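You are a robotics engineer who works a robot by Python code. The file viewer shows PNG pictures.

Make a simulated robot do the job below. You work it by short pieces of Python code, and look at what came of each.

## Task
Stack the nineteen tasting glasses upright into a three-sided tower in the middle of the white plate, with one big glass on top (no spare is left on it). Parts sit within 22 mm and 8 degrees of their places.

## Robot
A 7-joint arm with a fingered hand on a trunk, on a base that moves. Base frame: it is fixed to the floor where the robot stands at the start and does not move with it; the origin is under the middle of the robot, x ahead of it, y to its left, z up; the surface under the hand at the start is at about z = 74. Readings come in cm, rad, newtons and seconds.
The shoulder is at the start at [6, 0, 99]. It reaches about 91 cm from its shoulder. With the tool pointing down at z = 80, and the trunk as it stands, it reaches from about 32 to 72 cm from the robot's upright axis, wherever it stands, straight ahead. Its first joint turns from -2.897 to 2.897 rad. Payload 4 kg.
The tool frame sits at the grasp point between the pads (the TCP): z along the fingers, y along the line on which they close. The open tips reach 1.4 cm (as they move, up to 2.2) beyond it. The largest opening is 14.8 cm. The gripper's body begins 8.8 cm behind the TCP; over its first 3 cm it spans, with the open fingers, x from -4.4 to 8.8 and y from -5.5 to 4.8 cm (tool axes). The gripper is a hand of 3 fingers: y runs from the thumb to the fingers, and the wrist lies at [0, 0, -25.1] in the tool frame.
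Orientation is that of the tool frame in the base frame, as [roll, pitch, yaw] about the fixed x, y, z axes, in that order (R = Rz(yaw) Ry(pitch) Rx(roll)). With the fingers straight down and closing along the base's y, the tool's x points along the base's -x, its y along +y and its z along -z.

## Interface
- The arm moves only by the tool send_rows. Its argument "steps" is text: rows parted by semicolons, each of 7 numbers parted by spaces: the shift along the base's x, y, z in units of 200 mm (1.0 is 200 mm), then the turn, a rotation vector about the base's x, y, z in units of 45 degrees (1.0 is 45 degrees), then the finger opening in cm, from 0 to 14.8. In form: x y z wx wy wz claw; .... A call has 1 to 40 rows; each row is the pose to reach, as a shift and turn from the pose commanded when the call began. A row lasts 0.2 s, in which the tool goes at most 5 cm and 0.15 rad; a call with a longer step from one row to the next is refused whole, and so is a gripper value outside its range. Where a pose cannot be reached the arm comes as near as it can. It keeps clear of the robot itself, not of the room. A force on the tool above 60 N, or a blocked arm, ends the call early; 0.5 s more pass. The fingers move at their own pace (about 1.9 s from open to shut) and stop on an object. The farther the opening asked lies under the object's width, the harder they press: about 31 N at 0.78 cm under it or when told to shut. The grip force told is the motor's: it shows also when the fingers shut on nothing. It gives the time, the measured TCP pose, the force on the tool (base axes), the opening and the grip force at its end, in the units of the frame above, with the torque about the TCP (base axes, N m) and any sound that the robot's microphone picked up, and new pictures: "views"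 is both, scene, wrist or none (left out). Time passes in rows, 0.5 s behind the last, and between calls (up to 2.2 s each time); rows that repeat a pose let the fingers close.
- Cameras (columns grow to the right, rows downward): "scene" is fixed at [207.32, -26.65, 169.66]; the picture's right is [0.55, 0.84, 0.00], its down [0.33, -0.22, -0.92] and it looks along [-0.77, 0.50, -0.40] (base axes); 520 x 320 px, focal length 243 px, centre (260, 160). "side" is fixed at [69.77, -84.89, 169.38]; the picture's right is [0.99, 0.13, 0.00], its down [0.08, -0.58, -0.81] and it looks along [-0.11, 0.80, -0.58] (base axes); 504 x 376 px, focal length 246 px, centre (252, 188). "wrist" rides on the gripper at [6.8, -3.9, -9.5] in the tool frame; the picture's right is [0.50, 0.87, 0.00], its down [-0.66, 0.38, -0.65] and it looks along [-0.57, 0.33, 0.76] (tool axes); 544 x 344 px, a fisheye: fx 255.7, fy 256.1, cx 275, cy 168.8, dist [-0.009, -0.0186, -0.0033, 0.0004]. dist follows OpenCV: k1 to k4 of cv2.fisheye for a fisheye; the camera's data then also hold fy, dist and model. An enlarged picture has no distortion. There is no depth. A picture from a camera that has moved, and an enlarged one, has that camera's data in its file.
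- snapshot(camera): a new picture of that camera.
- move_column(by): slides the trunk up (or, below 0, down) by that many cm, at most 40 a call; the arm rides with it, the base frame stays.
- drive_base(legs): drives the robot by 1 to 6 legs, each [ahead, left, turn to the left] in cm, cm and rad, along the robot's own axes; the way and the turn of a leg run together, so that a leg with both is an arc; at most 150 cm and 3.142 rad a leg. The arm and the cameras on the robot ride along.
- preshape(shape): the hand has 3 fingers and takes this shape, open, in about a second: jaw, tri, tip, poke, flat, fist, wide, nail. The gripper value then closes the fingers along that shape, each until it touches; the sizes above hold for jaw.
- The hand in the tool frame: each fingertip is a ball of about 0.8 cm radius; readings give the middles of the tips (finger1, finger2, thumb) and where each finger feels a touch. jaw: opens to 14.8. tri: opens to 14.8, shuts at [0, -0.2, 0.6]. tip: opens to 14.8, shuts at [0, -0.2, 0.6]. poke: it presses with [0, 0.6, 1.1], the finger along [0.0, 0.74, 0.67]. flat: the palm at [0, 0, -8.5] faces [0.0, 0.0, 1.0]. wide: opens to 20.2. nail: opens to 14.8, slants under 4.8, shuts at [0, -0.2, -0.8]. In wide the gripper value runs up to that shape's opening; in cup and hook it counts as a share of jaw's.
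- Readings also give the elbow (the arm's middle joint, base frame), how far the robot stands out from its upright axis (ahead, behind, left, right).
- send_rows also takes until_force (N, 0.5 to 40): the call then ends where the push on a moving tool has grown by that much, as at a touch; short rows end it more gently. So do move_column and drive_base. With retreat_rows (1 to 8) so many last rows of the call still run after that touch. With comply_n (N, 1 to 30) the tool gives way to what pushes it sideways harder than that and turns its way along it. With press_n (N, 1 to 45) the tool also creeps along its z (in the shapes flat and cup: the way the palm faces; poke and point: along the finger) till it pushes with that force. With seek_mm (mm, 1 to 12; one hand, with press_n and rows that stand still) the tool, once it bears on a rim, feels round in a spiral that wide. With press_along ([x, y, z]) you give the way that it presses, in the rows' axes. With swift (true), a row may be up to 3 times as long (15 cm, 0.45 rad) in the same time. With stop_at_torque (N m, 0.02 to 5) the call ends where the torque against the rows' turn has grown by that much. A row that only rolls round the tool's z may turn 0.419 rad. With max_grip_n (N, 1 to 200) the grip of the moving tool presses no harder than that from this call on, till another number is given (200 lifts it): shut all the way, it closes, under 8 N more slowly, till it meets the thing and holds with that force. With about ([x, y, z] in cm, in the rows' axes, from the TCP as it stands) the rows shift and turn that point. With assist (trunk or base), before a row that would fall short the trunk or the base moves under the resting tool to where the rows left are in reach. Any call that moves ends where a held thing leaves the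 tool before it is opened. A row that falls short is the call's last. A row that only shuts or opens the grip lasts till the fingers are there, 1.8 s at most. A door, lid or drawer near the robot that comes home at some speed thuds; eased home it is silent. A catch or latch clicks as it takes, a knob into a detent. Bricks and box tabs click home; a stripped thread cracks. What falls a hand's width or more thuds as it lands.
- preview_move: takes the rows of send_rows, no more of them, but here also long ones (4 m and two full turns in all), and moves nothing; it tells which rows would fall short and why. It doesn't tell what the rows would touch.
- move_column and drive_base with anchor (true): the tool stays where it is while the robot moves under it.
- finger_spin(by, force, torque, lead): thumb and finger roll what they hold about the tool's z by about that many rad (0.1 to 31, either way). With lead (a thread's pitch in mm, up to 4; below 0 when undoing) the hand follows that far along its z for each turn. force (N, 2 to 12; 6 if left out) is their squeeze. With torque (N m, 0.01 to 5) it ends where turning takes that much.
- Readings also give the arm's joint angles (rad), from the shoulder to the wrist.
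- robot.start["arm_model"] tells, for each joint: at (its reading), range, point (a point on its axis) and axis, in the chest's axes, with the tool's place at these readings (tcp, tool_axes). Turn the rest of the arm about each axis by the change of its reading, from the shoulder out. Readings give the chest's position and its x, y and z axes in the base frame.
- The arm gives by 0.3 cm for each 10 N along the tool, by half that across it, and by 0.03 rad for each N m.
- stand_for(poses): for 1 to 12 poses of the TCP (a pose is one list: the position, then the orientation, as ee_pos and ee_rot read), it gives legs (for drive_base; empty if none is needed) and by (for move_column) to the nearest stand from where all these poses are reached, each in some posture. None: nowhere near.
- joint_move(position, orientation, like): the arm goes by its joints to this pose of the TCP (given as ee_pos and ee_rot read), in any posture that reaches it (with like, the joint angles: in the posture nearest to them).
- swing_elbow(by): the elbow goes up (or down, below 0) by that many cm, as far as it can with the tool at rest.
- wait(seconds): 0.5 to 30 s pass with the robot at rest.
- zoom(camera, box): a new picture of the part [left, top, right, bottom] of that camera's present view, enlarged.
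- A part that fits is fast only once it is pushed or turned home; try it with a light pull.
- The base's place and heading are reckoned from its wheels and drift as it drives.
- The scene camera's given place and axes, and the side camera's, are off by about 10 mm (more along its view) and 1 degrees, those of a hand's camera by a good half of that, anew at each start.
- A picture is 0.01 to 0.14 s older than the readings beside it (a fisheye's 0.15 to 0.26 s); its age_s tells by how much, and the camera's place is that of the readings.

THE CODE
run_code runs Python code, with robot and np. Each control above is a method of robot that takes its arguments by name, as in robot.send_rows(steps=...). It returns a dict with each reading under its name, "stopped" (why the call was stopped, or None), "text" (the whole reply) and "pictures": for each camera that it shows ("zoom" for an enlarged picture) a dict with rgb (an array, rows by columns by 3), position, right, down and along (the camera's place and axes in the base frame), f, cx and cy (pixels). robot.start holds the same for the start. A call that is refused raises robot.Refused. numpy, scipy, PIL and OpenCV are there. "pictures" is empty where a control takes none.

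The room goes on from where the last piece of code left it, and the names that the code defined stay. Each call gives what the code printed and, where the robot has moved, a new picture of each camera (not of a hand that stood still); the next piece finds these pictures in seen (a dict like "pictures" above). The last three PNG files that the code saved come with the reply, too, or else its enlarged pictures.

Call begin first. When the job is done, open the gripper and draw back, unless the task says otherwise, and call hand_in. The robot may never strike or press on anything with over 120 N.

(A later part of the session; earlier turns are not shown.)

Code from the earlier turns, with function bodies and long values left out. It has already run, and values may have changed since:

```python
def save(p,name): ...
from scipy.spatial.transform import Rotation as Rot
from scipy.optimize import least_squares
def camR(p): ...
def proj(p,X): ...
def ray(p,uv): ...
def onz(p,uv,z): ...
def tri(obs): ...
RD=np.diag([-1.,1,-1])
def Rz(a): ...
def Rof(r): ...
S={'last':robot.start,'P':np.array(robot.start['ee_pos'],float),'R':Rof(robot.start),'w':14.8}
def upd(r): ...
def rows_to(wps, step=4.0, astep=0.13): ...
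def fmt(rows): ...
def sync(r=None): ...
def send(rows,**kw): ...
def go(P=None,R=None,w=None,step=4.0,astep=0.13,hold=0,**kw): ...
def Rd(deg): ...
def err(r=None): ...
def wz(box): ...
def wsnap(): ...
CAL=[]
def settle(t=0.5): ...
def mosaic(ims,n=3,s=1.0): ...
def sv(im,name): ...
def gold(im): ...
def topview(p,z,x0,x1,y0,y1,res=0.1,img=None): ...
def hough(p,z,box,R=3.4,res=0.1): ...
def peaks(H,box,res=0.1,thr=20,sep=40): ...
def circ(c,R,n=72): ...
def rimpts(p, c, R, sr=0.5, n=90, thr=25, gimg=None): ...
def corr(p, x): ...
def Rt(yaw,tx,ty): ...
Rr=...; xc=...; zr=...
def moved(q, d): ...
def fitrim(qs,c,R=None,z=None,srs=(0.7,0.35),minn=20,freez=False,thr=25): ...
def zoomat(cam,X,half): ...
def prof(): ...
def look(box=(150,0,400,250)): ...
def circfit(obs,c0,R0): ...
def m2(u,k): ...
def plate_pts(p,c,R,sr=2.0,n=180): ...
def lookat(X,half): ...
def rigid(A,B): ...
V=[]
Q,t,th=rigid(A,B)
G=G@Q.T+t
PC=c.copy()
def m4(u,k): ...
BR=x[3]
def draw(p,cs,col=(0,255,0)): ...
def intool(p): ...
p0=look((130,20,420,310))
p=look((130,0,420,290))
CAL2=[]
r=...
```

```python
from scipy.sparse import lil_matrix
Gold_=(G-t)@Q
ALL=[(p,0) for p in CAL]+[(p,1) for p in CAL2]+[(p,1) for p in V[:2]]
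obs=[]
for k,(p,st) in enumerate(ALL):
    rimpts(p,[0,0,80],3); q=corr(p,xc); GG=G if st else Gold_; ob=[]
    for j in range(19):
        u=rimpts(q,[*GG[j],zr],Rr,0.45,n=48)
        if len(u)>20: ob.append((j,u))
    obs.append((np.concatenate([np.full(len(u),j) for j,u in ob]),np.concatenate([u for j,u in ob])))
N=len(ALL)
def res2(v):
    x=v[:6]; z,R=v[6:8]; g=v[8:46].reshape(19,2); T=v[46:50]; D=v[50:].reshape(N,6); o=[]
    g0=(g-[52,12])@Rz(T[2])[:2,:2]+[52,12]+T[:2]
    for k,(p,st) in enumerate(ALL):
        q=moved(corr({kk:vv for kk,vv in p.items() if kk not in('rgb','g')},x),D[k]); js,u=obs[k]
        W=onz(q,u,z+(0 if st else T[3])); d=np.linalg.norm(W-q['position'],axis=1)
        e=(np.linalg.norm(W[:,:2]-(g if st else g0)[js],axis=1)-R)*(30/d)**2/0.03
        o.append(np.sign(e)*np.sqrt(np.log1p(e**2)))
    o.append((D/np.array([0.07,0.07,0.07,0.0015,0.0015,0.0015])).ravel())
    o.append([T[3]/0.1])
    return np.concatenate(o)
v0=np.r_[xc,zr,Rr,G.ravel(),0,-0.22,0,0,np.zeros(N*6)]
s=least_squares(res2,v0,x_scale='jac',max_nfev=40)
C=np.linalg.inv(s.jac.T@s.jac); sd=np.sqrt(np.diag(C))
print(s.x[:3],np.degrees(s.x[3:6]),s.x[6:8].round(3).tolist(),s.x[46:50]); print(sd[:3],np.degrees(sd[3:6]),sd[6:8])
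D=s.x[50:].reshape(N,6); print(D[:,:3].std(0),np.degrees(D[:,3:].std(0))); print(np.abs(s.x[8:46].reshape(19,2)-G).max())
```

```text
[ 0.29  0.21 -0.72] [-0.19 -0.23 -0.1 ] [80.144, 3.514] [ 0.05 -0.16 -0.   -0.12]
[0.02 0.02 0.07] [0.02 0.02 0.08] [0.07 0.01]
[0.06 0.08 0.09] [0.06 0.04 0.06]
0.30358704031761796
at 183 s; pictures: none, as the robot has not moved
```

```python
xc=s.x[:6].copy(); zr=80.14; Rr=3.51; G=s.x[8:46].reshape(19,2).copy(); RO=3.62
ONMAT=set(range(19))
SH=np.array([9.7,31.3])
def yaw_now():
    a=np.degrees(np.arctan2(*(S['R']@RD.T)[[1,0],0]))
    q7=S['last']['joint angles'][6]; P=S['P']; phi=np.degrees(np.arctan2(P[1]-SH[1],P[0]-SH[0]))
    est=phi-np.degrees(q7+1.45)
    return a+360*np.round((est-a)/360)
def path(pts,step=3.5,w=None,**kw):
    # pts: list of (P,yaw); yaw is continuous
    wps=[]; Pc=S['P'].copy(); a=yaw_now()
    for P,b in pts:
        P=np.array(P,float); b=a if b is None else b; n=int(abs(b-a)//90)+1
        for i in range(1,n+1): wps.append((Pc+(P-Pc)*i/n,Rd(a+(b-a)*i/n),w))
        Pc,a=P,b
    return send(rows_to(wps,step),**kw)
def fingers(c,yaw,rho): 
    a=np.radians(np.array([150,30,270])+yaw); return np.array(c[:2])+rho*np.c_[np.cos(a),np.sin(a)]
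def clear(c,yaw,rho,others):
    if len(others)==0: return 9
    return (np.linalg.norm(fingers(c,yaw,rho)[:,None]-np.array(others)[None,:,:2],axis=2)-RO-0.8).min()
def pickyaw(j,pref=-40):
    oth=[G[k] for k in ONMAT if k!=j]; phi=np.degrees(np.arctan2(*(G[j]-SH)[::-1]))
    ys=np.arange(phi-190,phi+40,1.0)
    sc=np.array([min(clear(G[j],y,5.0,oth),clear(G[j],y,5.6,oth),1.6) for y in ys])
    k=np.argmax(sc-0.002*np.abs(ys-pref)); return ys[k],sc[k]
def fit5(q,c0,R=None,srs=(0.6,0.3),n0=(0,0),thr=25):
    # circle with free place and tilt, from one picture
    R=R or Rr; v=np.r_[c0,n0].astype(float)
    for sr in srs:
        u=rimpts(q,v[:3],R,sr,n=120,thr=thr)
        if len(u)<30: return None
        d=ray(q,u)
        def f(v):
            n=np.array([v[3],v[4],1.]); n/=np.linalg.norm(n); tt=((v[:3]-q['position'])@n)/(d@n)
            return np.linalg.norm(q['position']+d*tt[:,None]-v[:3],axis=1)-R
        s=least_squares(f,v,loss='cauchy',f_scale=0.02); v=s.x
    return v,int((abs(s.fun)<0.06).sum()),float(np.median(abs(s.fun)))
BOX=(130,0,420,290)
def centre_on(c,z,tol=0.06,n=3,verbose=True):
    # servo the TCP over the rim at c, with the TCP z above it
    for i in range(n):
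        p=look(BOX); o=fitrim([p],c,srs=(0.8,0.3),freez=True)
        if o is None or o[1]<30: raise RuntimeError('rim not found %s'%(o,))
        e=o[0]+[0,0,z]-p['ee']
        if verbose: print('  rim',o[0],o[1],round(o[2],3),'off',e)
        if np.abs(e[:2]).max()<tol and abs(e[2])<0.15: break
        go(S['P']+e,hold=1)
    return o[0],e,p
j=14; y,sc=pickyaw(j); print(y,sc)
path([([*G[j],90],y)],w=8.6); path([([*G[j],zr+2.6],y)],step=2); settle()
c,e,p=centre_on([*G[j],zr],2.6)
print(S['last']['width'],S['last']['fingertips'])
save(p,'a.png')
```

```text
-83.4983988118444 1.6
  rim [40.75 25.83 80.26] 90 0.008 off [ 0.17 -0.29  0.21]
  rim [40.87 25.69 80.41] 90 0.008 off [ 0.15 -0.24 -0.03]
  rim [40.72 25.72 80.14] 90 0.008 off [-0.13  0.06 -0.18]
8.51 [[4.4, 2.44, 0.62], [-4.31, 2.56, 0.65], [0.01, -5.07, 0.53]]
at 188 s; pictures: scene, wrist, side, a.png
```

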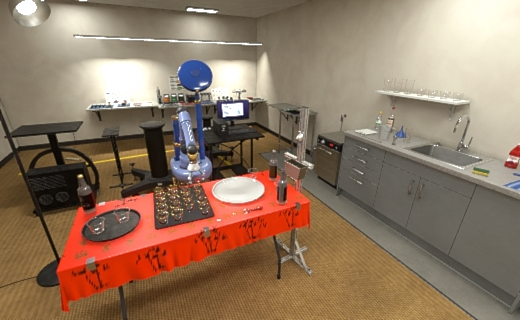

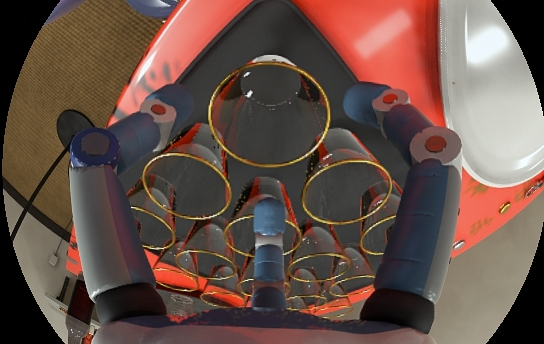

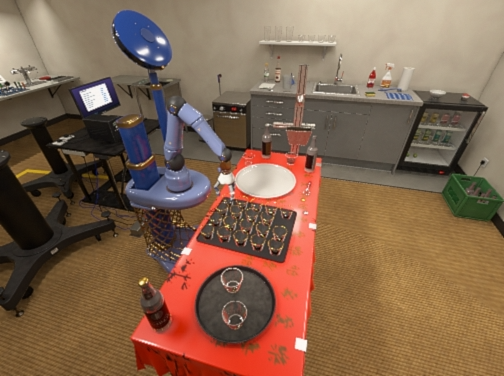

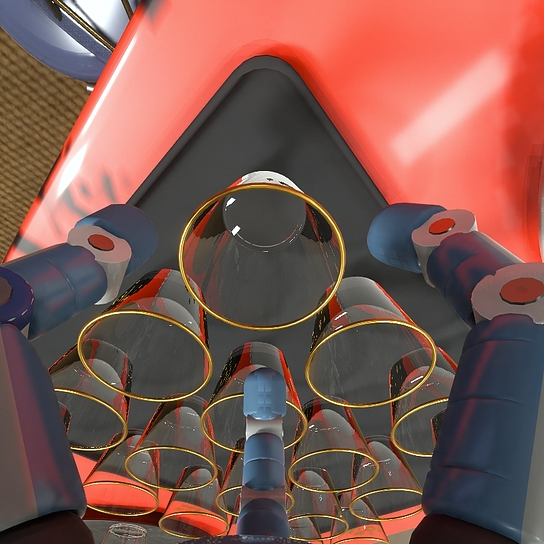

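```python
c0=np.array([40.75,25.75,80.2])
def vis():
    p=look(BOX); o=fitrim([p],c0,srs=(0.8,0.3),freez=True); return c0-(o[0]-p['ee'])
P0=S['P'].copy()
print('start',vis()-P0)
for d in [(0,0,0),(0.15,0,0),(0.3,0,0),(0.45,0,0),(0.3,0,0),(0.15,0,0),(0,0,0),(-0.15,0,0),(0,0,0),(0,0.15,0),(0,0.3,0),(0,0.45,0),(0,0.3,0),(0,0.15,0),(0,0,0),(0,-0.15,0),(0,0,0),(0,0,1),(0,0,2),(0,0,1),(0,0,0)]:
    r=go(P0+d,hold=1); a=vis()-S['P']; m=np.array(r['ee_pos'])-S['P']; r=settle(1.0); b=vis()-S['P']
    print(d,'vis-cmd',a,b,'meas-cmd',m,np.array(r['ee_pos'])-S['P'],err()[1])
```

```text
start [ 0.15 -0.15  0.23]
(0, 0, 0) vis-cmd [ 0.01 -0.18  0.11] [ 0.02 -0.17  0.12] meas-cmd [-0.06  0.03  0.02] [-0.06  0.03  0.02] [-0.3   0.06  0.1 ]
(0.15, 0, 0) vis-cmd [-0.33 -0.26  0.27] [-0.19 -0.22  0.25] meas-cmd [-0.18 -0.09  0.19] [-0.2  -0.09  0.19] [-0.3   0.06  0.1 ]
(0.3, 0, 0) vis-cmd [-0.27 -0.45  0.08] [-0.14 -0.42  0.16] meas-cmd [-0.09 -0.13  0.15] [-0.1  -0.13  0.15] [-0.3   0.06  0.1 ]
(0.45, 0, 0) vis-cmd [-0.15 -0.05  0.22] [-0.16 -0.09  0.2 ] meas-cmd [-0.16  0.06  0.09] [-0.16  0.05  0.09] [-0.3   0.06  0.1 ]
(0.3, 0, 0) vis-cmd [-0.19 -0.3   0.2 ] [-0.26 -0.24  0.27] meas-cmd [-0.26 -0.04  0.25] [-0.25 -0.04  0.23] [-0.3   0.06  0.1 ]
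(0.15, 0, 0) vis-cmd [-0.07 -0.18  0.3 ] [-0.16 -0.16  0.29] meas-cmd [-0.15 -0.05  0.22] [-0.14 -0.05  0.21] [-0.3   0.06  0.1 ]
(0, 0, 0) vis-cmd [-0.03 -0.29  0.1 ] [-0.08 -0.3   0.09] meas-cmd [-0.19 -0.24  0.01] [-0.18 -0.24  0.02] [-0.3   0.06  0.1 ]
(-0.15, 0, 0) vis-cmd [-0.02 -0.39  0.09] [-0.16 -0.43  0.06] meas-cmd [-0.24 -0.    0.03] [-0.22 -0.01  0.03] [-0.3   0.06  0.1 ]
(0, 0, 0) vis-cmd [-0.18 -0.46 -0.05] [-0.02 -0.42  0.02] meas-cmd [-0.18 -0.14  0.18] [-0.18 -0.13  0.15] [-0.3   0.06  0.1 ]
(0, 0.15, 0) vis-cmd [-0.14 -0.33  0.2 ] [-0.19 -0.23  0.18] meas-cmd [-0.22 -0.03  0.09] [-0.21 -0.04  0.09] [-0.3   0.06  0.1 ]
(0, 0.3, 0) vis-cmd [-0.13 -0.35  0.3 ] [-0.1  -0.31  0.28] meas-cmd [-0.15 -0.09  0.17] [-0.15 -0.09  0.16] [-0.3   0.06  0.1 ]
(0, 0.45, 0) vis-cmd [-0.07 -0.23  0.05] [-0.08 -0.17 -0.02] meas-cmd [-0.09 -0.    0.02] [-0.09 -0.01  0.02] [-0.3   0.06  0.1 ]
(0, 0.3, 0) vis-cmd [ 0.03 -0.17  0.18] [ 0.06 -0.3   0.26] meas-cmd [-0.01 -0.05  0.2 ] [-0.01 -0.04  0.18] [-0.3   0.06  0.1 ]
(0, 0.15, 0) vis-cmd [-0.01 -0.16  0.09] [ 0.04 -0.26  0.09] meas-cmd [ 0.03 -0.03  0.1 ] [ 0.02 -0.03  0.1 ] [-0.3   0.06  0.1 ]
(0, 0, 0) vis-cmd [-0.01 -0.2   0.14] [ 0.05 -0.29  0.13] meas-cmd [ 0.02 -0.16  0.08] [ 0.01 -0.15  0.08] [-0.3   0.06  0.1 ]
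(0, -0.15, 0) vis-cmd [ 0.07 -0.14  0.1 ] [ 0.04 -0.09  0.03] meas-cmd [-0.02  0.05  0.06] [-0.02  0.06  0.06] [-0.3   0.06  0.1 ]
(0, 0, 0) vis-cmd [-0.19 -0.36  0.12] [-0.21 -0.22  0.1 ] meas-cmd [-0.2  -0.04  0.13] [-0.2  -0.05  0.13] [-0.3   0.06  0.1 ]
(0, 0, 1) vis-cmd [ 0.01 -0.32 -0.03] [ 0.05 -0.32  0.01] meas-cmd [-0.02 -0.16 -0.01] [-0.03 -0.15 -0.02] [-0.3   0.06  0.1 ]
(0, 0, 2) vis-cmd [-0.08 -0.18 -0.22] [-0.03 -0.19 -0.15] meas-cmd [-0.08 -0.02 -0.06] [-0.09 -0.02 -0.06] [-0.3   0.06  0.1 ]
(0, 0, 1) vis-cmd [ 0.06 -0.25  0.22] [ 0.01 -0.22  0.12] meas-cmd [-0.07  0.05  0.01] [-0.07  0.04  0.01] [-0.29 -0.01  0.04]
(0, 0, 0) vis-cmd [ 0.1  -0.25  0.11] [ 0.06 -0.34  0.06] meas-cmd [-0.11 -0.05  0.05] [-0.12 -0.06  0.05] [-0.29 -0.01  0.04]
at 222 s; pictures: scene, wrist, side, 316_zoom.png, 318_zoom.png, 320_zoom.png
```

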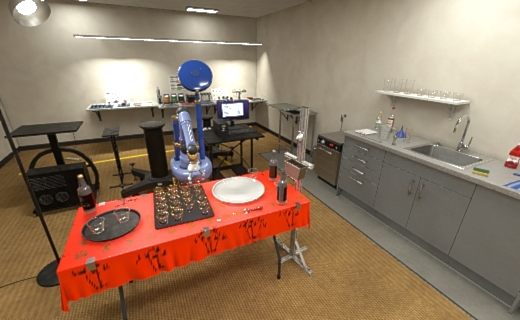

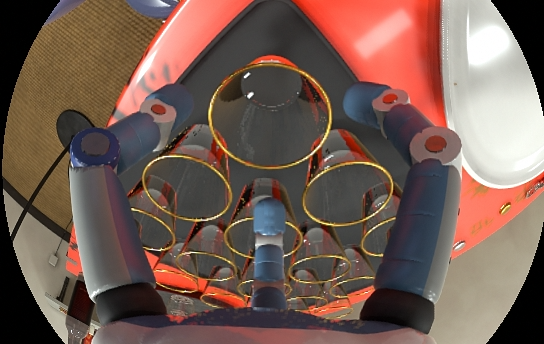

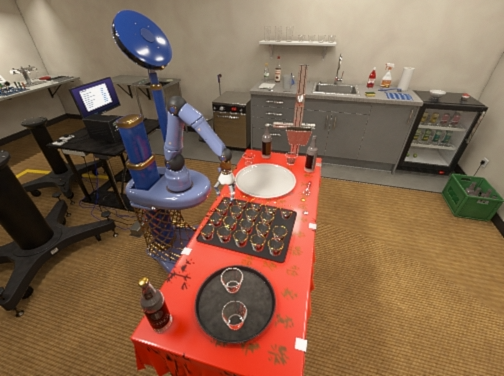

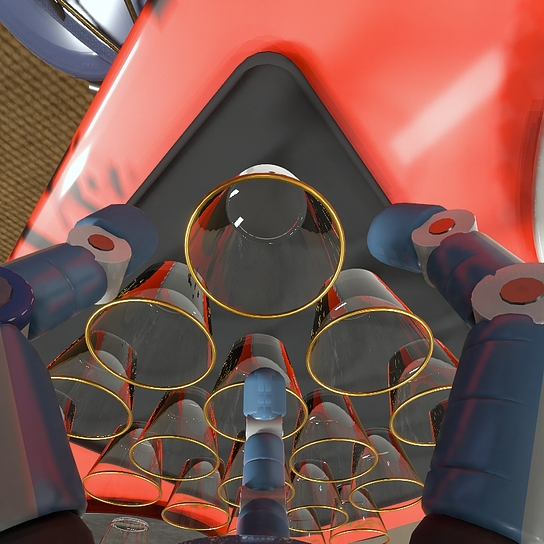

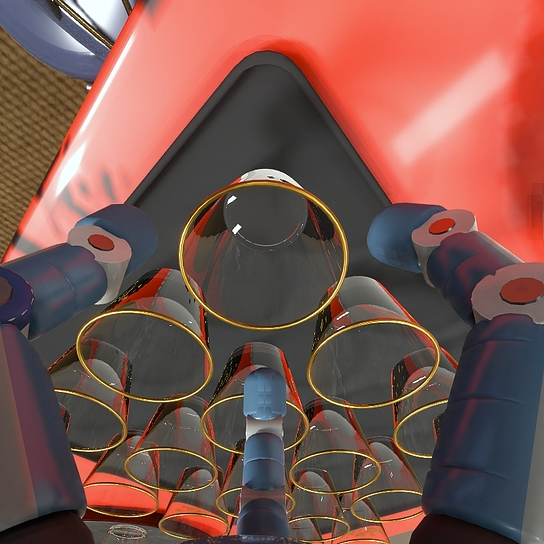

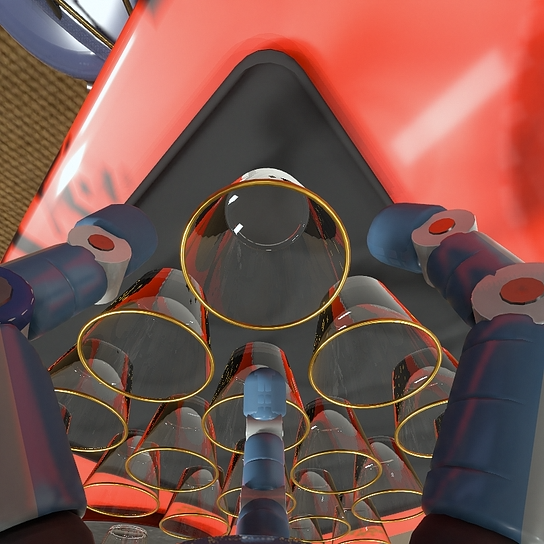

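```python
M=np.array([np.r_[p['eR'].T@(p['position']-p['ee']),(camR(p)@p['eR']).ravel()] for p in CAL+CAL2])
np.set_printoptions(precision=3)
print(M.mean(0)); print(M.std(0))
for i in range(5):
    p=wz(BOX); q=intool(p); print(q['position'],p['position'],p['along'],fit5(intool(corr(p,xc)),[0,0,2.6])[0])
    if i>=2: settle()
```

```text
[ 6.768 -3.876 -9.493  0.5    0.866 -0.    -0.656  0.378 -0.654 -0.566  0.327  0.757]
[0.111 0.13  0.075 0.001 0.001 0.001 0.001 0.001 0.001 0.001 0.001 0.001]
[ 6.862 -3.811 -9.463] [36.11 32.03 92.22] [ 0.388 -0.528 -0.755] [ 0.456 -0.056  2.589  0.004 -0.005]
[ 6.862 -3.811 -9.463] [36.11 32.03 92.22] [ 0.388 -0.528 -0.755] [ 0.456 -0.056  2.588  0.004 -0.004]
[ 6.862 -3.811 -9.463] [36.11 32.03 92.22] [ 0.388 -0.528 -0.755] [ 0.456 -0.056  2.589  0.004 -0.004]
[ 6.862 -3.811 -9.463] [36.11 32.03 92.22] [ 0.388 -0.528 -0.755] [ 0.457 -0.055  2.59   0.004 -0.005]
[ 6.862 -3.811 -9.463] [36.11 32.03 92.22] [ 0.388 -0.528 -0.755] [ 0.457 -0.055  2.593  0.004 -0.005]
at 223 s; pictures: scene, wrist, side, 324_zoom.png, 326_zoom.png, 328_zoom.png
```

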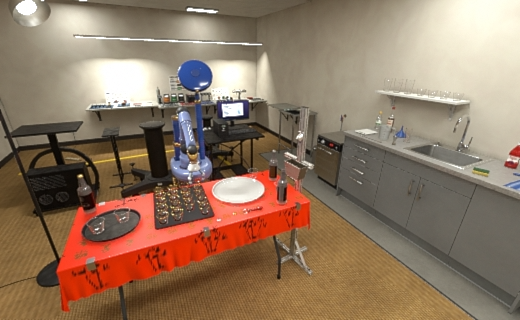

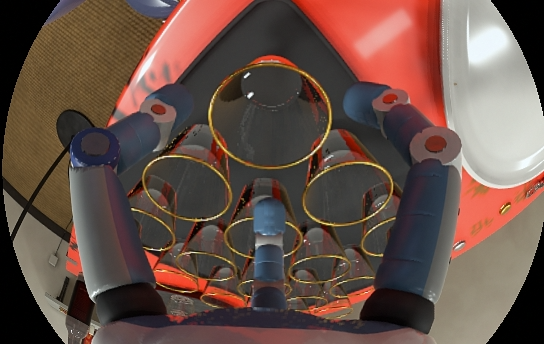

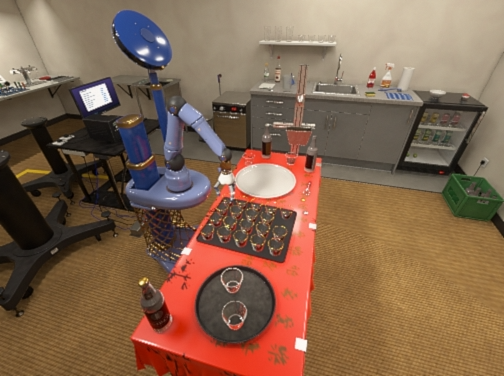

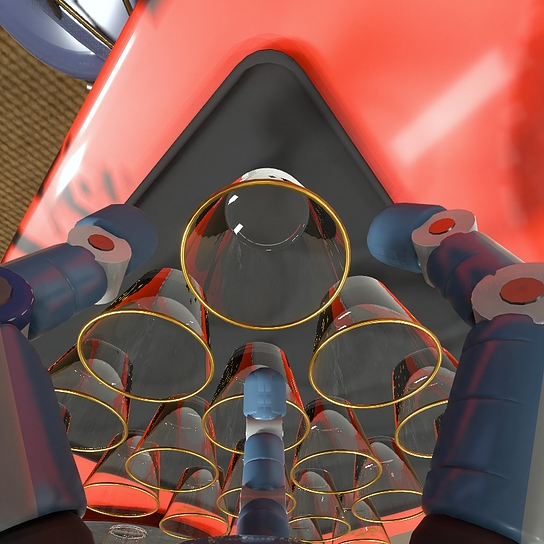

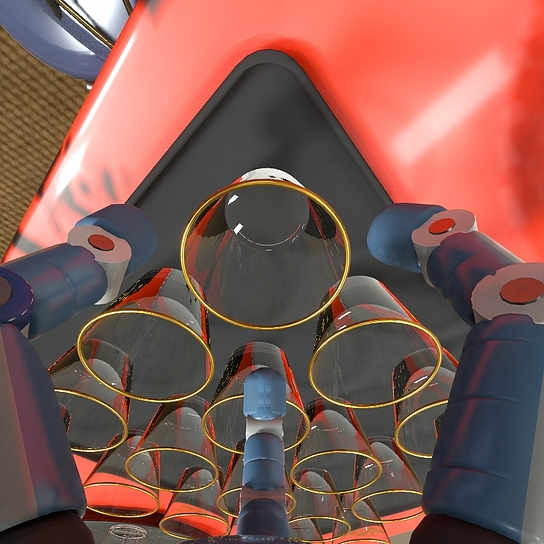

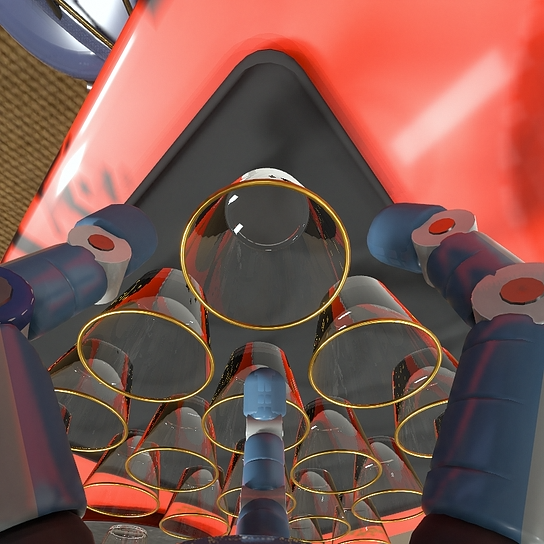

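```python
CP0=np.array([6.79,-3.89,-9.5]); CR0=M.mean(0)[3:].reshape(3,3); u_,_,vt_=np.linalg.svd(CR0); CR0=u_@vt_
def rigidcam(p,x=None):
    x=xc if x is None else x
    raw=p.get('raw',p); eR0=p.get('eR0',p['eR']); ee0=p.get('ee0',p['ee'])
    eR2=camR(raw).T@CR0; ee2=raw['position']-eR2@CP0
    eR=Rot.from_matrix([eR0,eR2]).mean().as_matrix(); ee=(ee0+ee2)/2
    q=dict(p); q['raw']={k:raw[k] for k in ('position','right','down','along')}; q['eR0']=eR0; q['ee0']=ee0
    q['ee']=ee; q['eR']=eR; q['position']=ee+eR@(CP0+x[:3]); Rc=CR0@Rot.from_rotvec(x[3:6]).as_matrix().T@eR.T
    q['right'],q['down'],q['along']=Rc
    return q
def look(box=BOX): return rigidcam(wz(box))
LITE=[{kk:vv for kk,vv in p.items() if kk not in('rgb','g')} for p,st in ALL]
def res3(v):
    x=v[:6]; z,R=v[6:8]; g=v[8:46].reshape(19,2); T=v[46:50]; D=v[50:].reshape(N,6); o=[]
    g0=(g-[52,12])@Rz(T[2])[:2,:2]+[52,12]+T[:2]
    for k,(p,st) in enumerate(ALL):
        q=moved(rigidcam(LITE[k],x),D[k]); js,u=obs[k]
        W=onz(q,u,z+(0 if st else T[3])); d=np.linalg.norm(W-q['position'],axis=1)
        e=(np.linalg.norm(W[:,:2]-(g if st else g0)[js],axis=1)-R)*(30/d)**2/0.03
        o.append(np.sign(e)*np.sqrt(np.log1p(e**2)))
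    o.append((D/np.array([0.05,0.05,0.05,0.001,0.001,0.001])).ravel()); o.append([T[3]/0.15])
    return np.concatenate(o)
s3=least_squares(res3,s.x,x_scale='jac',max_nfev=30)
print(s3.x[:3],np.degrees(s3.x[3:6]),s3.x[6:8],s3.x[46:50]); D=s3.x[50:].reshape(N,6); print(D[:,:3].std(0),np.degrees(D[:,3:].std(0)))
xc=s3.x[:6].copy(); zr,Rr=s3.x[6:8]; G=s3.x[8:46].reshape(19,2).copy(); print(G[14])
np.set_printoptions(precision=2)
c0=np.array([*G[14],zr])
for d in [(0,0,0),(0,0,0),(0,0,0),(0.15,0,0),(0.3,0,0),(0.15,0,0),(0,0,0),(-0.15,0,0),(0,0,0),(0,0.15,0),(0,0.3,0),(0,0.15,0),(0,0,0),(0,0,1),(0,0,0)]:
    r=go(P0+d,hold=1); a=vis()-S['P']; m=np.array(r['ee_pos'])-S['P']; r=settle(1.0); b=vis()-S['P']
    print(d,'vis-cmd',a,b,'meas-cmd',m)
```

```text
[ 0.199  0.224 -0.675] [-0.196 -0.232 -0.138] [80.24   3.485] [ 0.024 -0.174 -0.002 -0.047]
[0.053 0.043 0.054] [0.044 0.037 0.051]
[40.679 25.963]
(0, 0, 0) vis-cmd [0.04 0.   0.  ] [0.04 0.   0.01] meas-cmd [-0.12 -0.06  0.05]
(0, 0, 0) vis-cmd [0.04 0.   0.01] [0.04 0.   0.  ] meas-cmd [-0.12 -0.06  0.05]
(0, 0, 0) vis-cmd [0.04 0.   0.01] [0.04 0.   0.  ] meas-cmd [-0.12 -0.06  0.05]
(0.15, 0, 0) vis-cmd [-0.11  0.    0.  ] [ 0.03  0.04 -0.02] meas-cmd [ 0.11 -0.12  0.05]
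(0.3, 0, 0) vis-cmd [-0.12  0.04  0.04] [-0.03 -0.01  0.07] meas-cmd [-0.01 -0.05  0.14]
(0.15, 0, 0) vis-cmd [0.04 0.05 0.16] [0.01 0.07 0.09] meas-cmd [-0.06  0.12 -0.01]
(0, 0, 0) vis-cmd [0.08 0.06 0.07] [-0.06  0.1   0.07] meas-cmd [-0.08 -0.03  0.1 ]
(-0.15, 0, 0) vis-cmd [-0.07  0.07  0.15] [-0.07  0.07  0.12] meas-cmd [-0.21  0.02  0.12]
(0, 0, 0) vis-cmd [-0.17  0.05  0.12] [-0.13  0.02  0.1 ] meas-cmd [-0.17 -0.1   0.09]
(0, 0.15, 0) vis-cmd [-0.11 -0.09  0.1 ] [-0.01  0.05  0.09] meas-cmd [-0.07 -0.09  0.07]
(0, 0.3, 0) vis-cmd [-0.04 -0.09  0.06] [-0.04  0.04  0.06] meas-cmd [-0.15  0.01  0.06]
(0, 0.15, 0) vis-cmd [-0.08  0.1   0.14] [-0.11  0.07  0.08] meas-cmd [-0.1   0.03  0.14]
(0, 0, 0) vis-cmd [-0.07  0.08  0.07] [-0.06  0.02  0.06] meas-cmd [-0.13  0.04  0.11]
(0, 0, 1) vis-cmd [-0.15  0.09  0.1 ] [-0.12  0.06  0.06] meas-cmd [-0.16  0.02  0.05]
(0, 0, 0) vis-cmd [-0.09  0.07  0.21] [-0.13  0.07  0.12] meas-cmd [-0.27 -0.    0.13]
at 246 s; pictures: scene, wrist, side, 386_zoom.png, 388_zoom.png, 390_zoom.png
```

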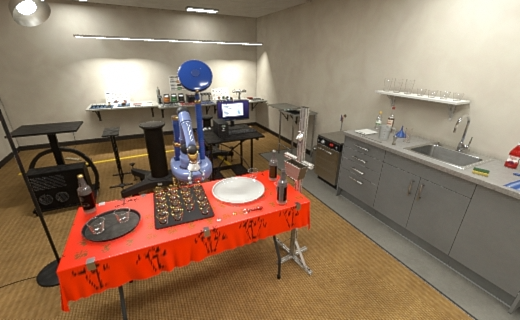

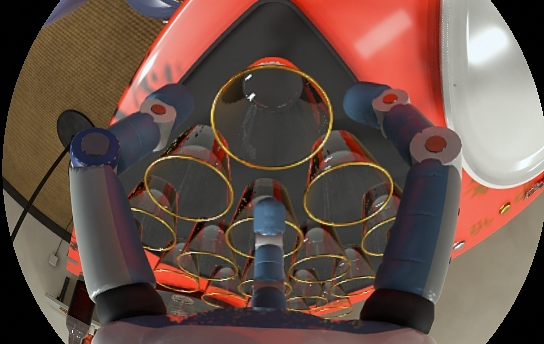

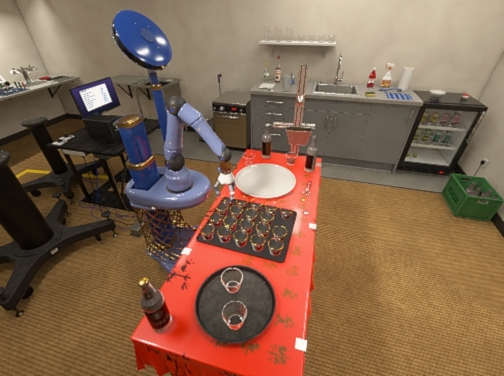

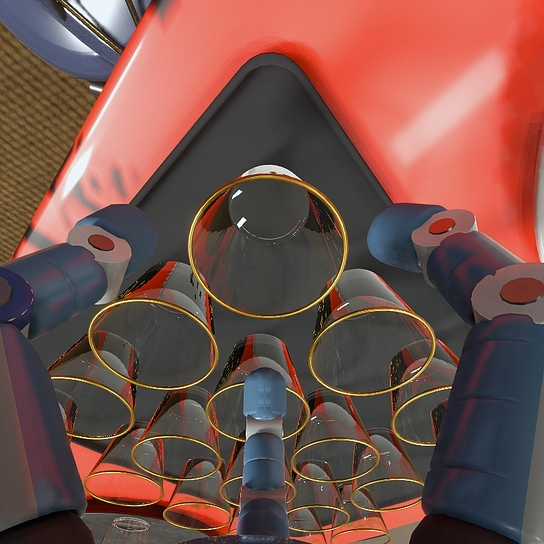

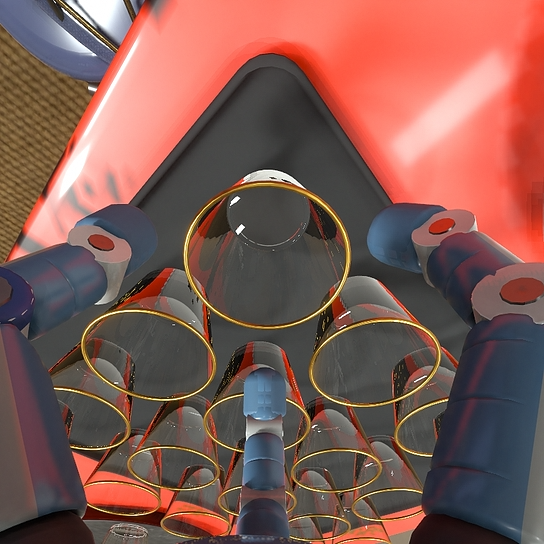

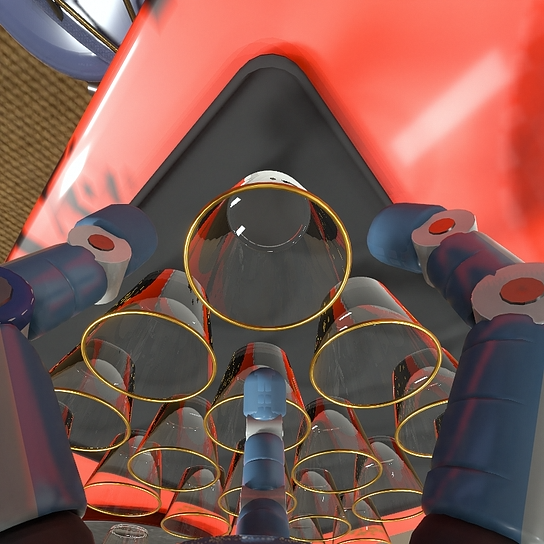

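```python
RO=Rr+0.11
def centre_on(c,z,tol=0.07,n=4,verbose=True):
    for i in range(n):
        settle(1.0)
        p=look(BOX); o=fitrim([p],c,srs=(0.8,0.3),freez=True)
        if o is None or o[1]<30: raise RuntimeError('rim not found %s'%(o,))
        e=o[0]+[0,0,z]-p['ee']
        if verbose: print('  rim',o[0],o[1],round(o[2],3),'off',e)
        if (np.abs(e[:2]).max()<tol and abs(e[2])<0.15) or i==n-1: break
        go(S['P']+e)
    return o[0],e,p
def held(p=None,c0=(0,0,-0.3)):
    p=p or look(BOX); o=fit5(intool(p),c0,srs=(0.7,0.3)); return o,p
c,e,p=centre_on([*G[14],zr],2.6)
go(S['P']+e+[0,0,-2.9],step=0.8); settle(0.7)
o,p1=held(); print('before',o)
r=go(None,None,4.5,max_grip_n=5); settle(0.5); r=S['last']; print(r['width'],r['gripper_force'],r['fingertips'],r.get('touch'),r['mean force'])
o,p2=held(); print('closed',o,np.degrees(o[0][3:]))
r=go(S['P']+[0,0,1.5],step=0.5); r=settle(); print(r['width'],r['gripper_force'],r.get('touch'),r['mean force'])
o,p3=held(); print('lifted',o,np.degrees(o[0][3:]))
sv(mosaic([p1['rgb'],p2['rgb'],p3['rgb']],3,0.9),'a.png')
```

```text
rim [40.65 25.97 80.27] 90 0.007 off [ 0.01  0.23 -0.02]
  rim [40.65 25.84 80.2 ] 90 0.008 off [0.01 0.04 0.04]
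before (array([-0.04, -0.07, -0.32,  0.01, -0.  ]), 120, 0.006292314281399758)
6.19 4.9 [[3.31, 1.87, 0.64], [-3.32, 1.93, 0.56], [-0.01, -3.78, 0.59]] [[2.78, 1.61, 0.39], [-2.82, 1.54, 0.42], [0.03, -3.15, 0.42]] [0.21, -0.3, -0.19]
closed (array([-0.02,  0.04, -0.39,  0.01, -0.02]), 119, 0.005467957473334284) [ 0.67 -1.03]
6.19 5.2 [[2.82, 1.56, 0.38], [-2.78, 1.53, 0.41], [-0.02, -3.18, 0.45]] [0.22, -0.11, 0.08]
lifted (array([-0.01,  0.04, -0.41,  0.01, -0.02]), 116, 0.005919817180617626) [ 0.67 -0.99]
at 254 s; pictures: scene, wrist, side, a.png
```

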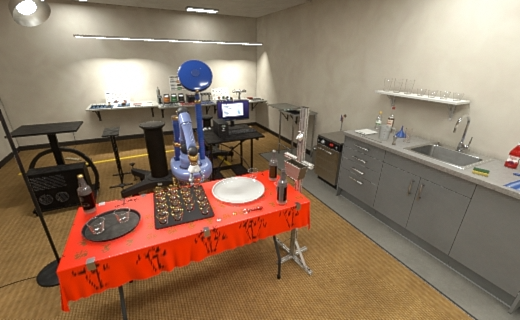

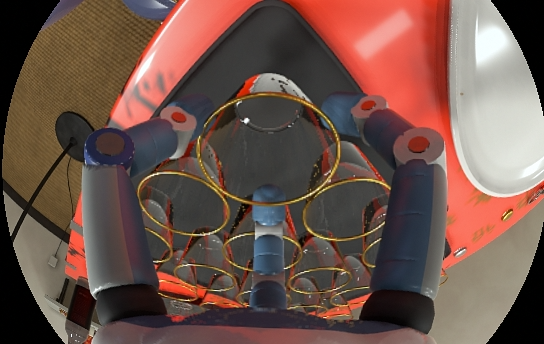

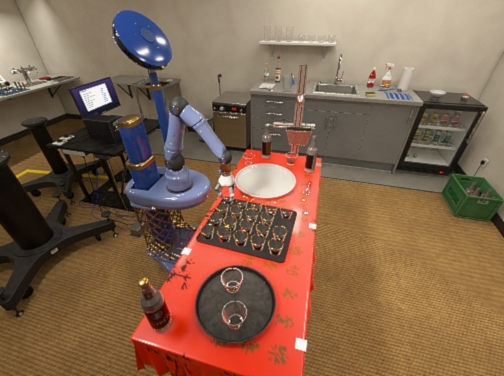

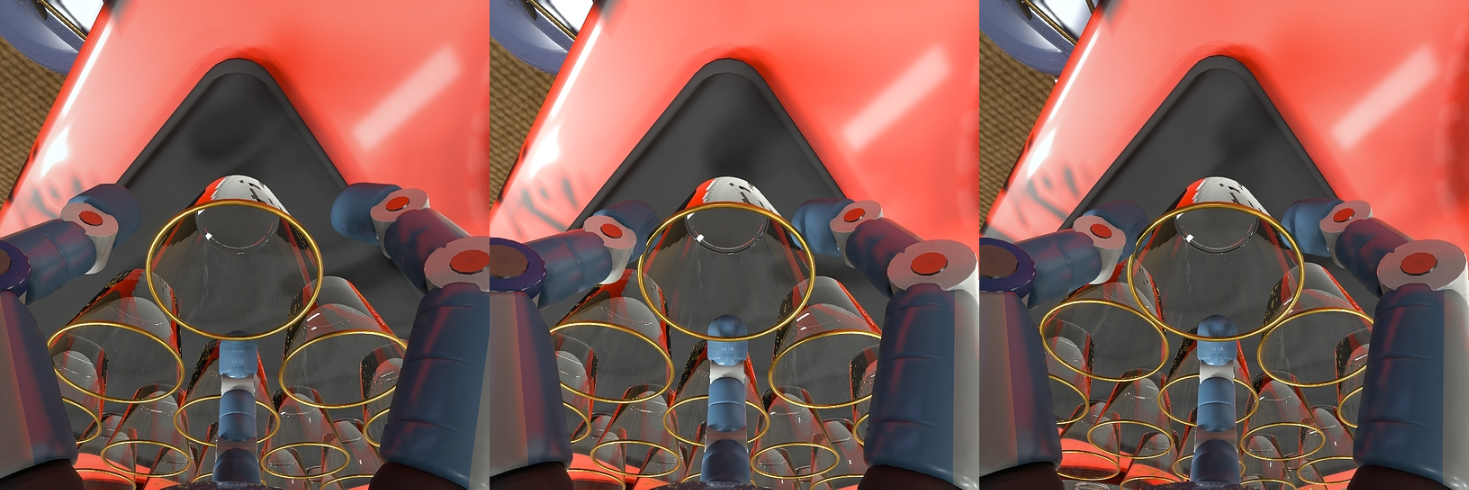

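```python
ONMAT.discard(14)
go(S['P']+[0,0,8],step=2)
VV=[rigidcam(p) for p in V[2:]]
c=PC.copy();R=20.2
ob=[(p,plate_pts(p,c,R,1.0)) for p in VV]; x,rs=circfit(ob,c,R); print(x,rs)
path([([52,40,91],-50),([x[0],x[1],90],-40)],step=3); settle(1.0)
pl=[rigidcam(wsnap())]
for a in (-130,-10):
    path([([x[0],x[1],92],a)]); settle(1.0); pl.append(rigidcam(wsnap()))
ob=[(p,plate_pts(p,c,R,1.2)) for p in VV+pl]; x,rs=circfit(ob,c,R); print(x,rs,[len(o[1]) for o in ob])
PC=x[:3].copy(); PR=x[3]
o,p=held(); print(o)
r=S['last']
a=zoomat('side',np.array(r['ee_pos']),42); b=zoomat('scene',np.array(r['ee_pos']),43); sv(mosaic([a['rgb'],b['rgb']],2,1.4),'b.png')
sv(draw(p,[([PC[0],PC[1],74.45],2.2),([PC[0],PC[1],74.45],16.2),(PC,PR)]),'a.png')
```

```text
[60.37 52.95 76.33 20.31] 0.03679781641236879
[60.35 52.95 76.32 20.32] 0.04352353750876503 [143, 105, 49, 45, 76, 74, 85]
(array([-0.03,  0.01, -0.47,  0.01,  0.  ]), 118, 0.006934905500320276)
at 268 s; pictures: scene, wrist, side, b.png, a.png
```

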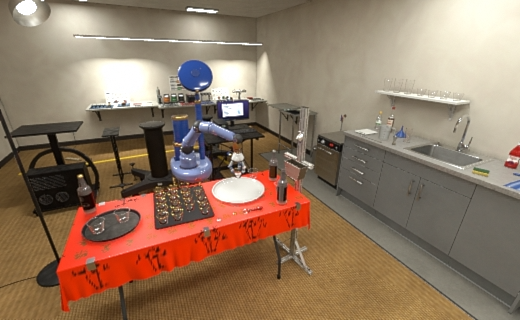

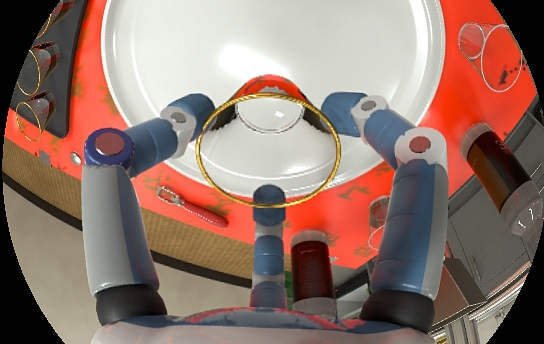

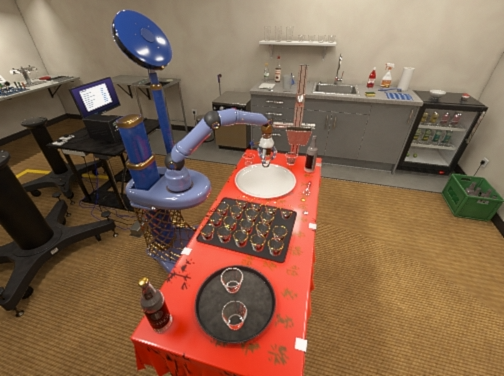

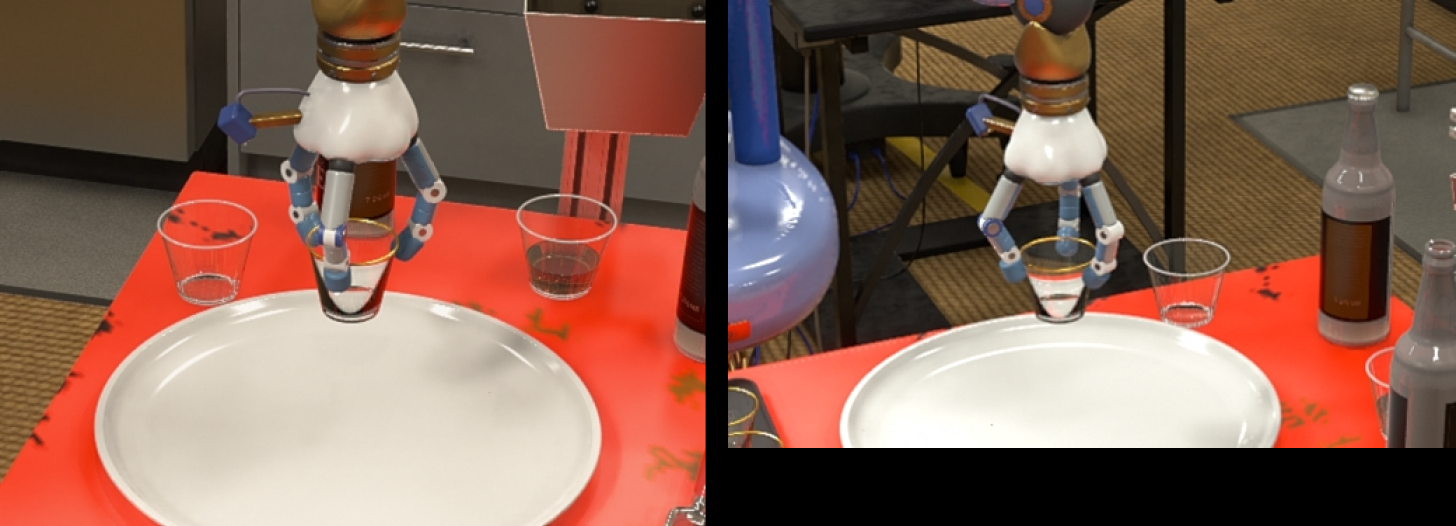

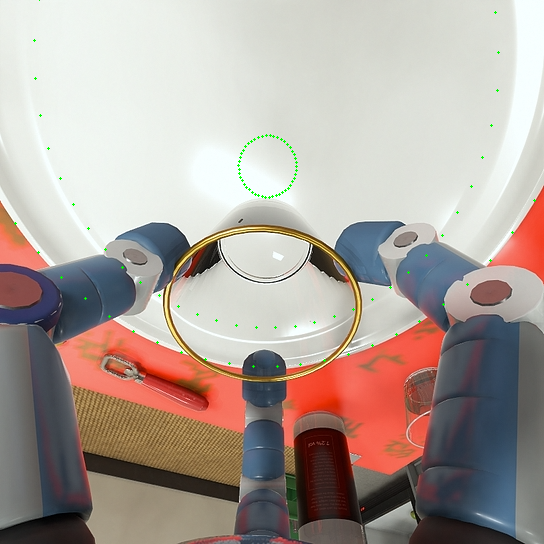

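```python
path([([PC[0],PC[1],85],-40)],step=2); path([([PC[0],PC[1],80.8],-40)],step=1); settle(1.0)
o,p=held(); e=np.r_[PC[:2]-(p['ee']+p['eR']@o[0][:3])[:2],0]; print(o,e,p['ee'],S['P'])
go(S['P']+e*0.7)
for i in range(16):
    r=go(S['P']-[0,0,0.08],hold=5); o,p=held(); print(S['P'][2].round(2),p['ee'],r.get('mean force'),r['width'],o[0][:3],np.degrees(o[0][3:]),(p['ee']+p['eR']@o[0][:3]))
    if r['mean force'][2]>0.9: break
save(p,'a.png')
```

```text
(array([-0.02,  0.03, -0.45, -0.  , -0.01]), 120, 0.004820602107191707) [-0.12 -0.05  0.  ] [60.44 53.   80.89] [60.35 52.95 80.8 ]
80.72 [60.24 53.03 80.89] [-0.06, 0.05, 0.28] 6.26 [-0.07  0.03 -0.36] [-0.9   0.42] [60.31 53.01 81.25]
80.64 [60.23 53.   80.68] [0.03, -0.15, 0.11] 6.26 [-0.02  0.03 -0.45] [-0.09 -0.72] [60.27 53.   81.13]
80.56 [60.29 52.93 80.69] [0.11, -0.28, -0.29] 6.26 [-0.02  0.03 -0.46] [-0.05 -0.71] [60.32 52.93 81.14]
80.48 [60.28 53.   80.61] [-0.01, -0.17, 0.01] 6.26 [-0.04  0.02 -0.44] [0.45 0.43] [60.32 52.98 81.05]
80.4 [60.22 52.97 80.48] [-0.05, -0.09, 0.09] 6.26 [-0.06  0.02 -0.43] [0.39 0.91] [60.27 52.95 80.9 ]
80.32 [60.21 52.96 80.41] [0.11, 0.04, -0.11] 6.26 [-0.03  0.03 -0.44] [-0.24 -0.61] [60.26 52.95 80.85]
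80.24 [60.2  52.82 80.23] [-0.04, 0.03, -0.01] 6.26 [-0.03  0.03 -0.43] [-0.38 -0.73] [60.24 52.82 80.67]
80.16 [60.23 52.89 80.16] [-0.55, -0.07, -0.25] 6.26 [-0.03  0.03 -0.44] [-0.37 -0.73] [60.27 52.89 80.6 ]
80.08 [60.19 52.97 80.11] [-0.14, 0.04, -0.06] 6.25 [-0.09  0.05 -0.36] [-0.71  0.93] [60.29 52.96 80.47]
80.0 [60.19 52.97 80.11] [-0.16, -0.1, 0.05] 6.25 [-0.09  0.05 -0.36] [-0.64  1.12] [60.29 52.95 80.47]
79.92 [60.2  52.97 80.11] [0.1, 0.22, -0.19] 6.25 [-0.04  0.05 -0.41] [-0.66 -0.71] [60.26 52.98 80.53]
79.84 [60.32 52.9  79.95] [0.23, 0.11, -0.31] 6.25 [-0.04  0.05 -0.42] [-0.63 -0.75] [60.38 52.92 80.37]
79.76 [60.29 53.05 79.91] [0.12, 0.05, 1.17] 6.25 [-0.04  0.06 -0.44] [-0.64 -1.03] [60.36 53.07 80.35]
at 290 s; pictures: scene, wrist, side, a.png
```

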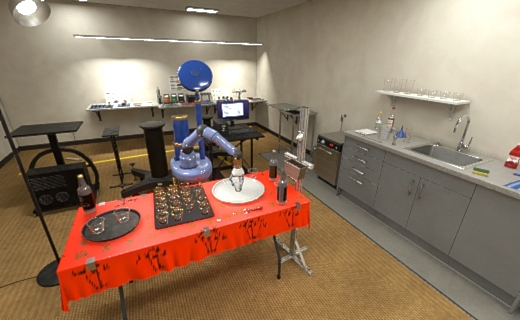

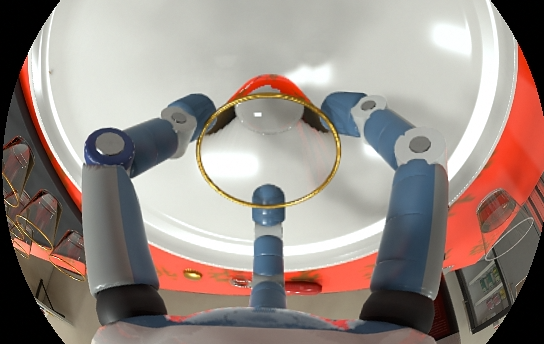

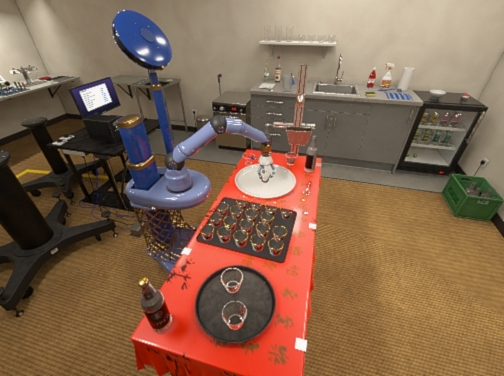

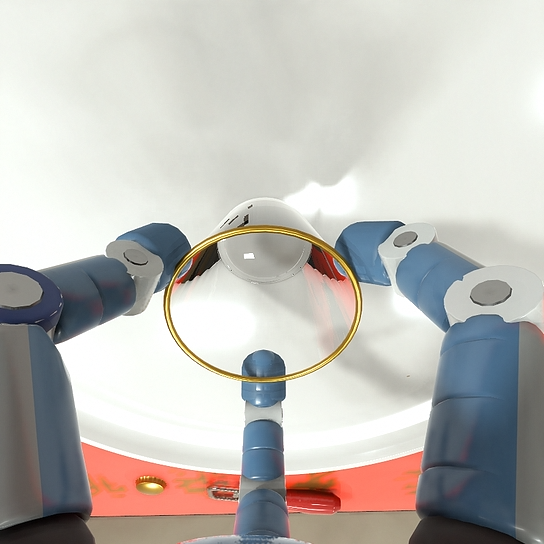

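```python
r=go(None,None,7.7,hold=2); r=settle(0.5); print(r['width'],r['fingertips'],r.get('touch'),r['mean force'])
o,p1=held(); print(o,np.degrees(o[0][3:]),p1['ee']+p1['eR']@o[0][:3])
go(S['P']+[0,0,2.5],step=0.5); settle(1.0)
o,p2=held(c0=(0,0,2.1)); print(o,np.degrees(o[0][3:]),p2['ee']+p2['eR']@o[0][:3])
go(S['P']+[0,0,7],step=2); settle(1.0); p3=look()
o=fitrim([p3],[PC[0],PC[1],80.35],freez=True); print(o)
sv(mosaic([p1['rgb'],p2['rgb'],p3['rgb']],3,0.9),'a.png')
a=zoomat('side',[PC[0],PC[1],78],42); b=zoomat('scene',[PC[0],PC[1],78],43); sv(mosaic([a['rgb'],b['rgb']],2,1.4),'b.png')
```

```text
7.65 [[4.11, 2.31, 0.61], [-4.03, 2.25, 0.52], [0.03, -4.56, 0.64]] None [-0.04, 0.12, -0.06]
(array([ 0.01,  0.02, -0.57, -0.  , -0.  ]), 120, 0.0039049829506048184) [-0.12 -0.2 ] [60.3  53.06 80.42]
(array([-0.08, -0.01,  1.94, -0.  , -0.  ]), 120, 0.0044125692150567275) [-0.21 -0.1 ] [60.2  52.95 80.38]
(array([60.34, 52.95, 80.39]), 90, np.float64(0.003532388366819239))
at 296 s; pictures: scene, wrist, side, a.png, b.png
```

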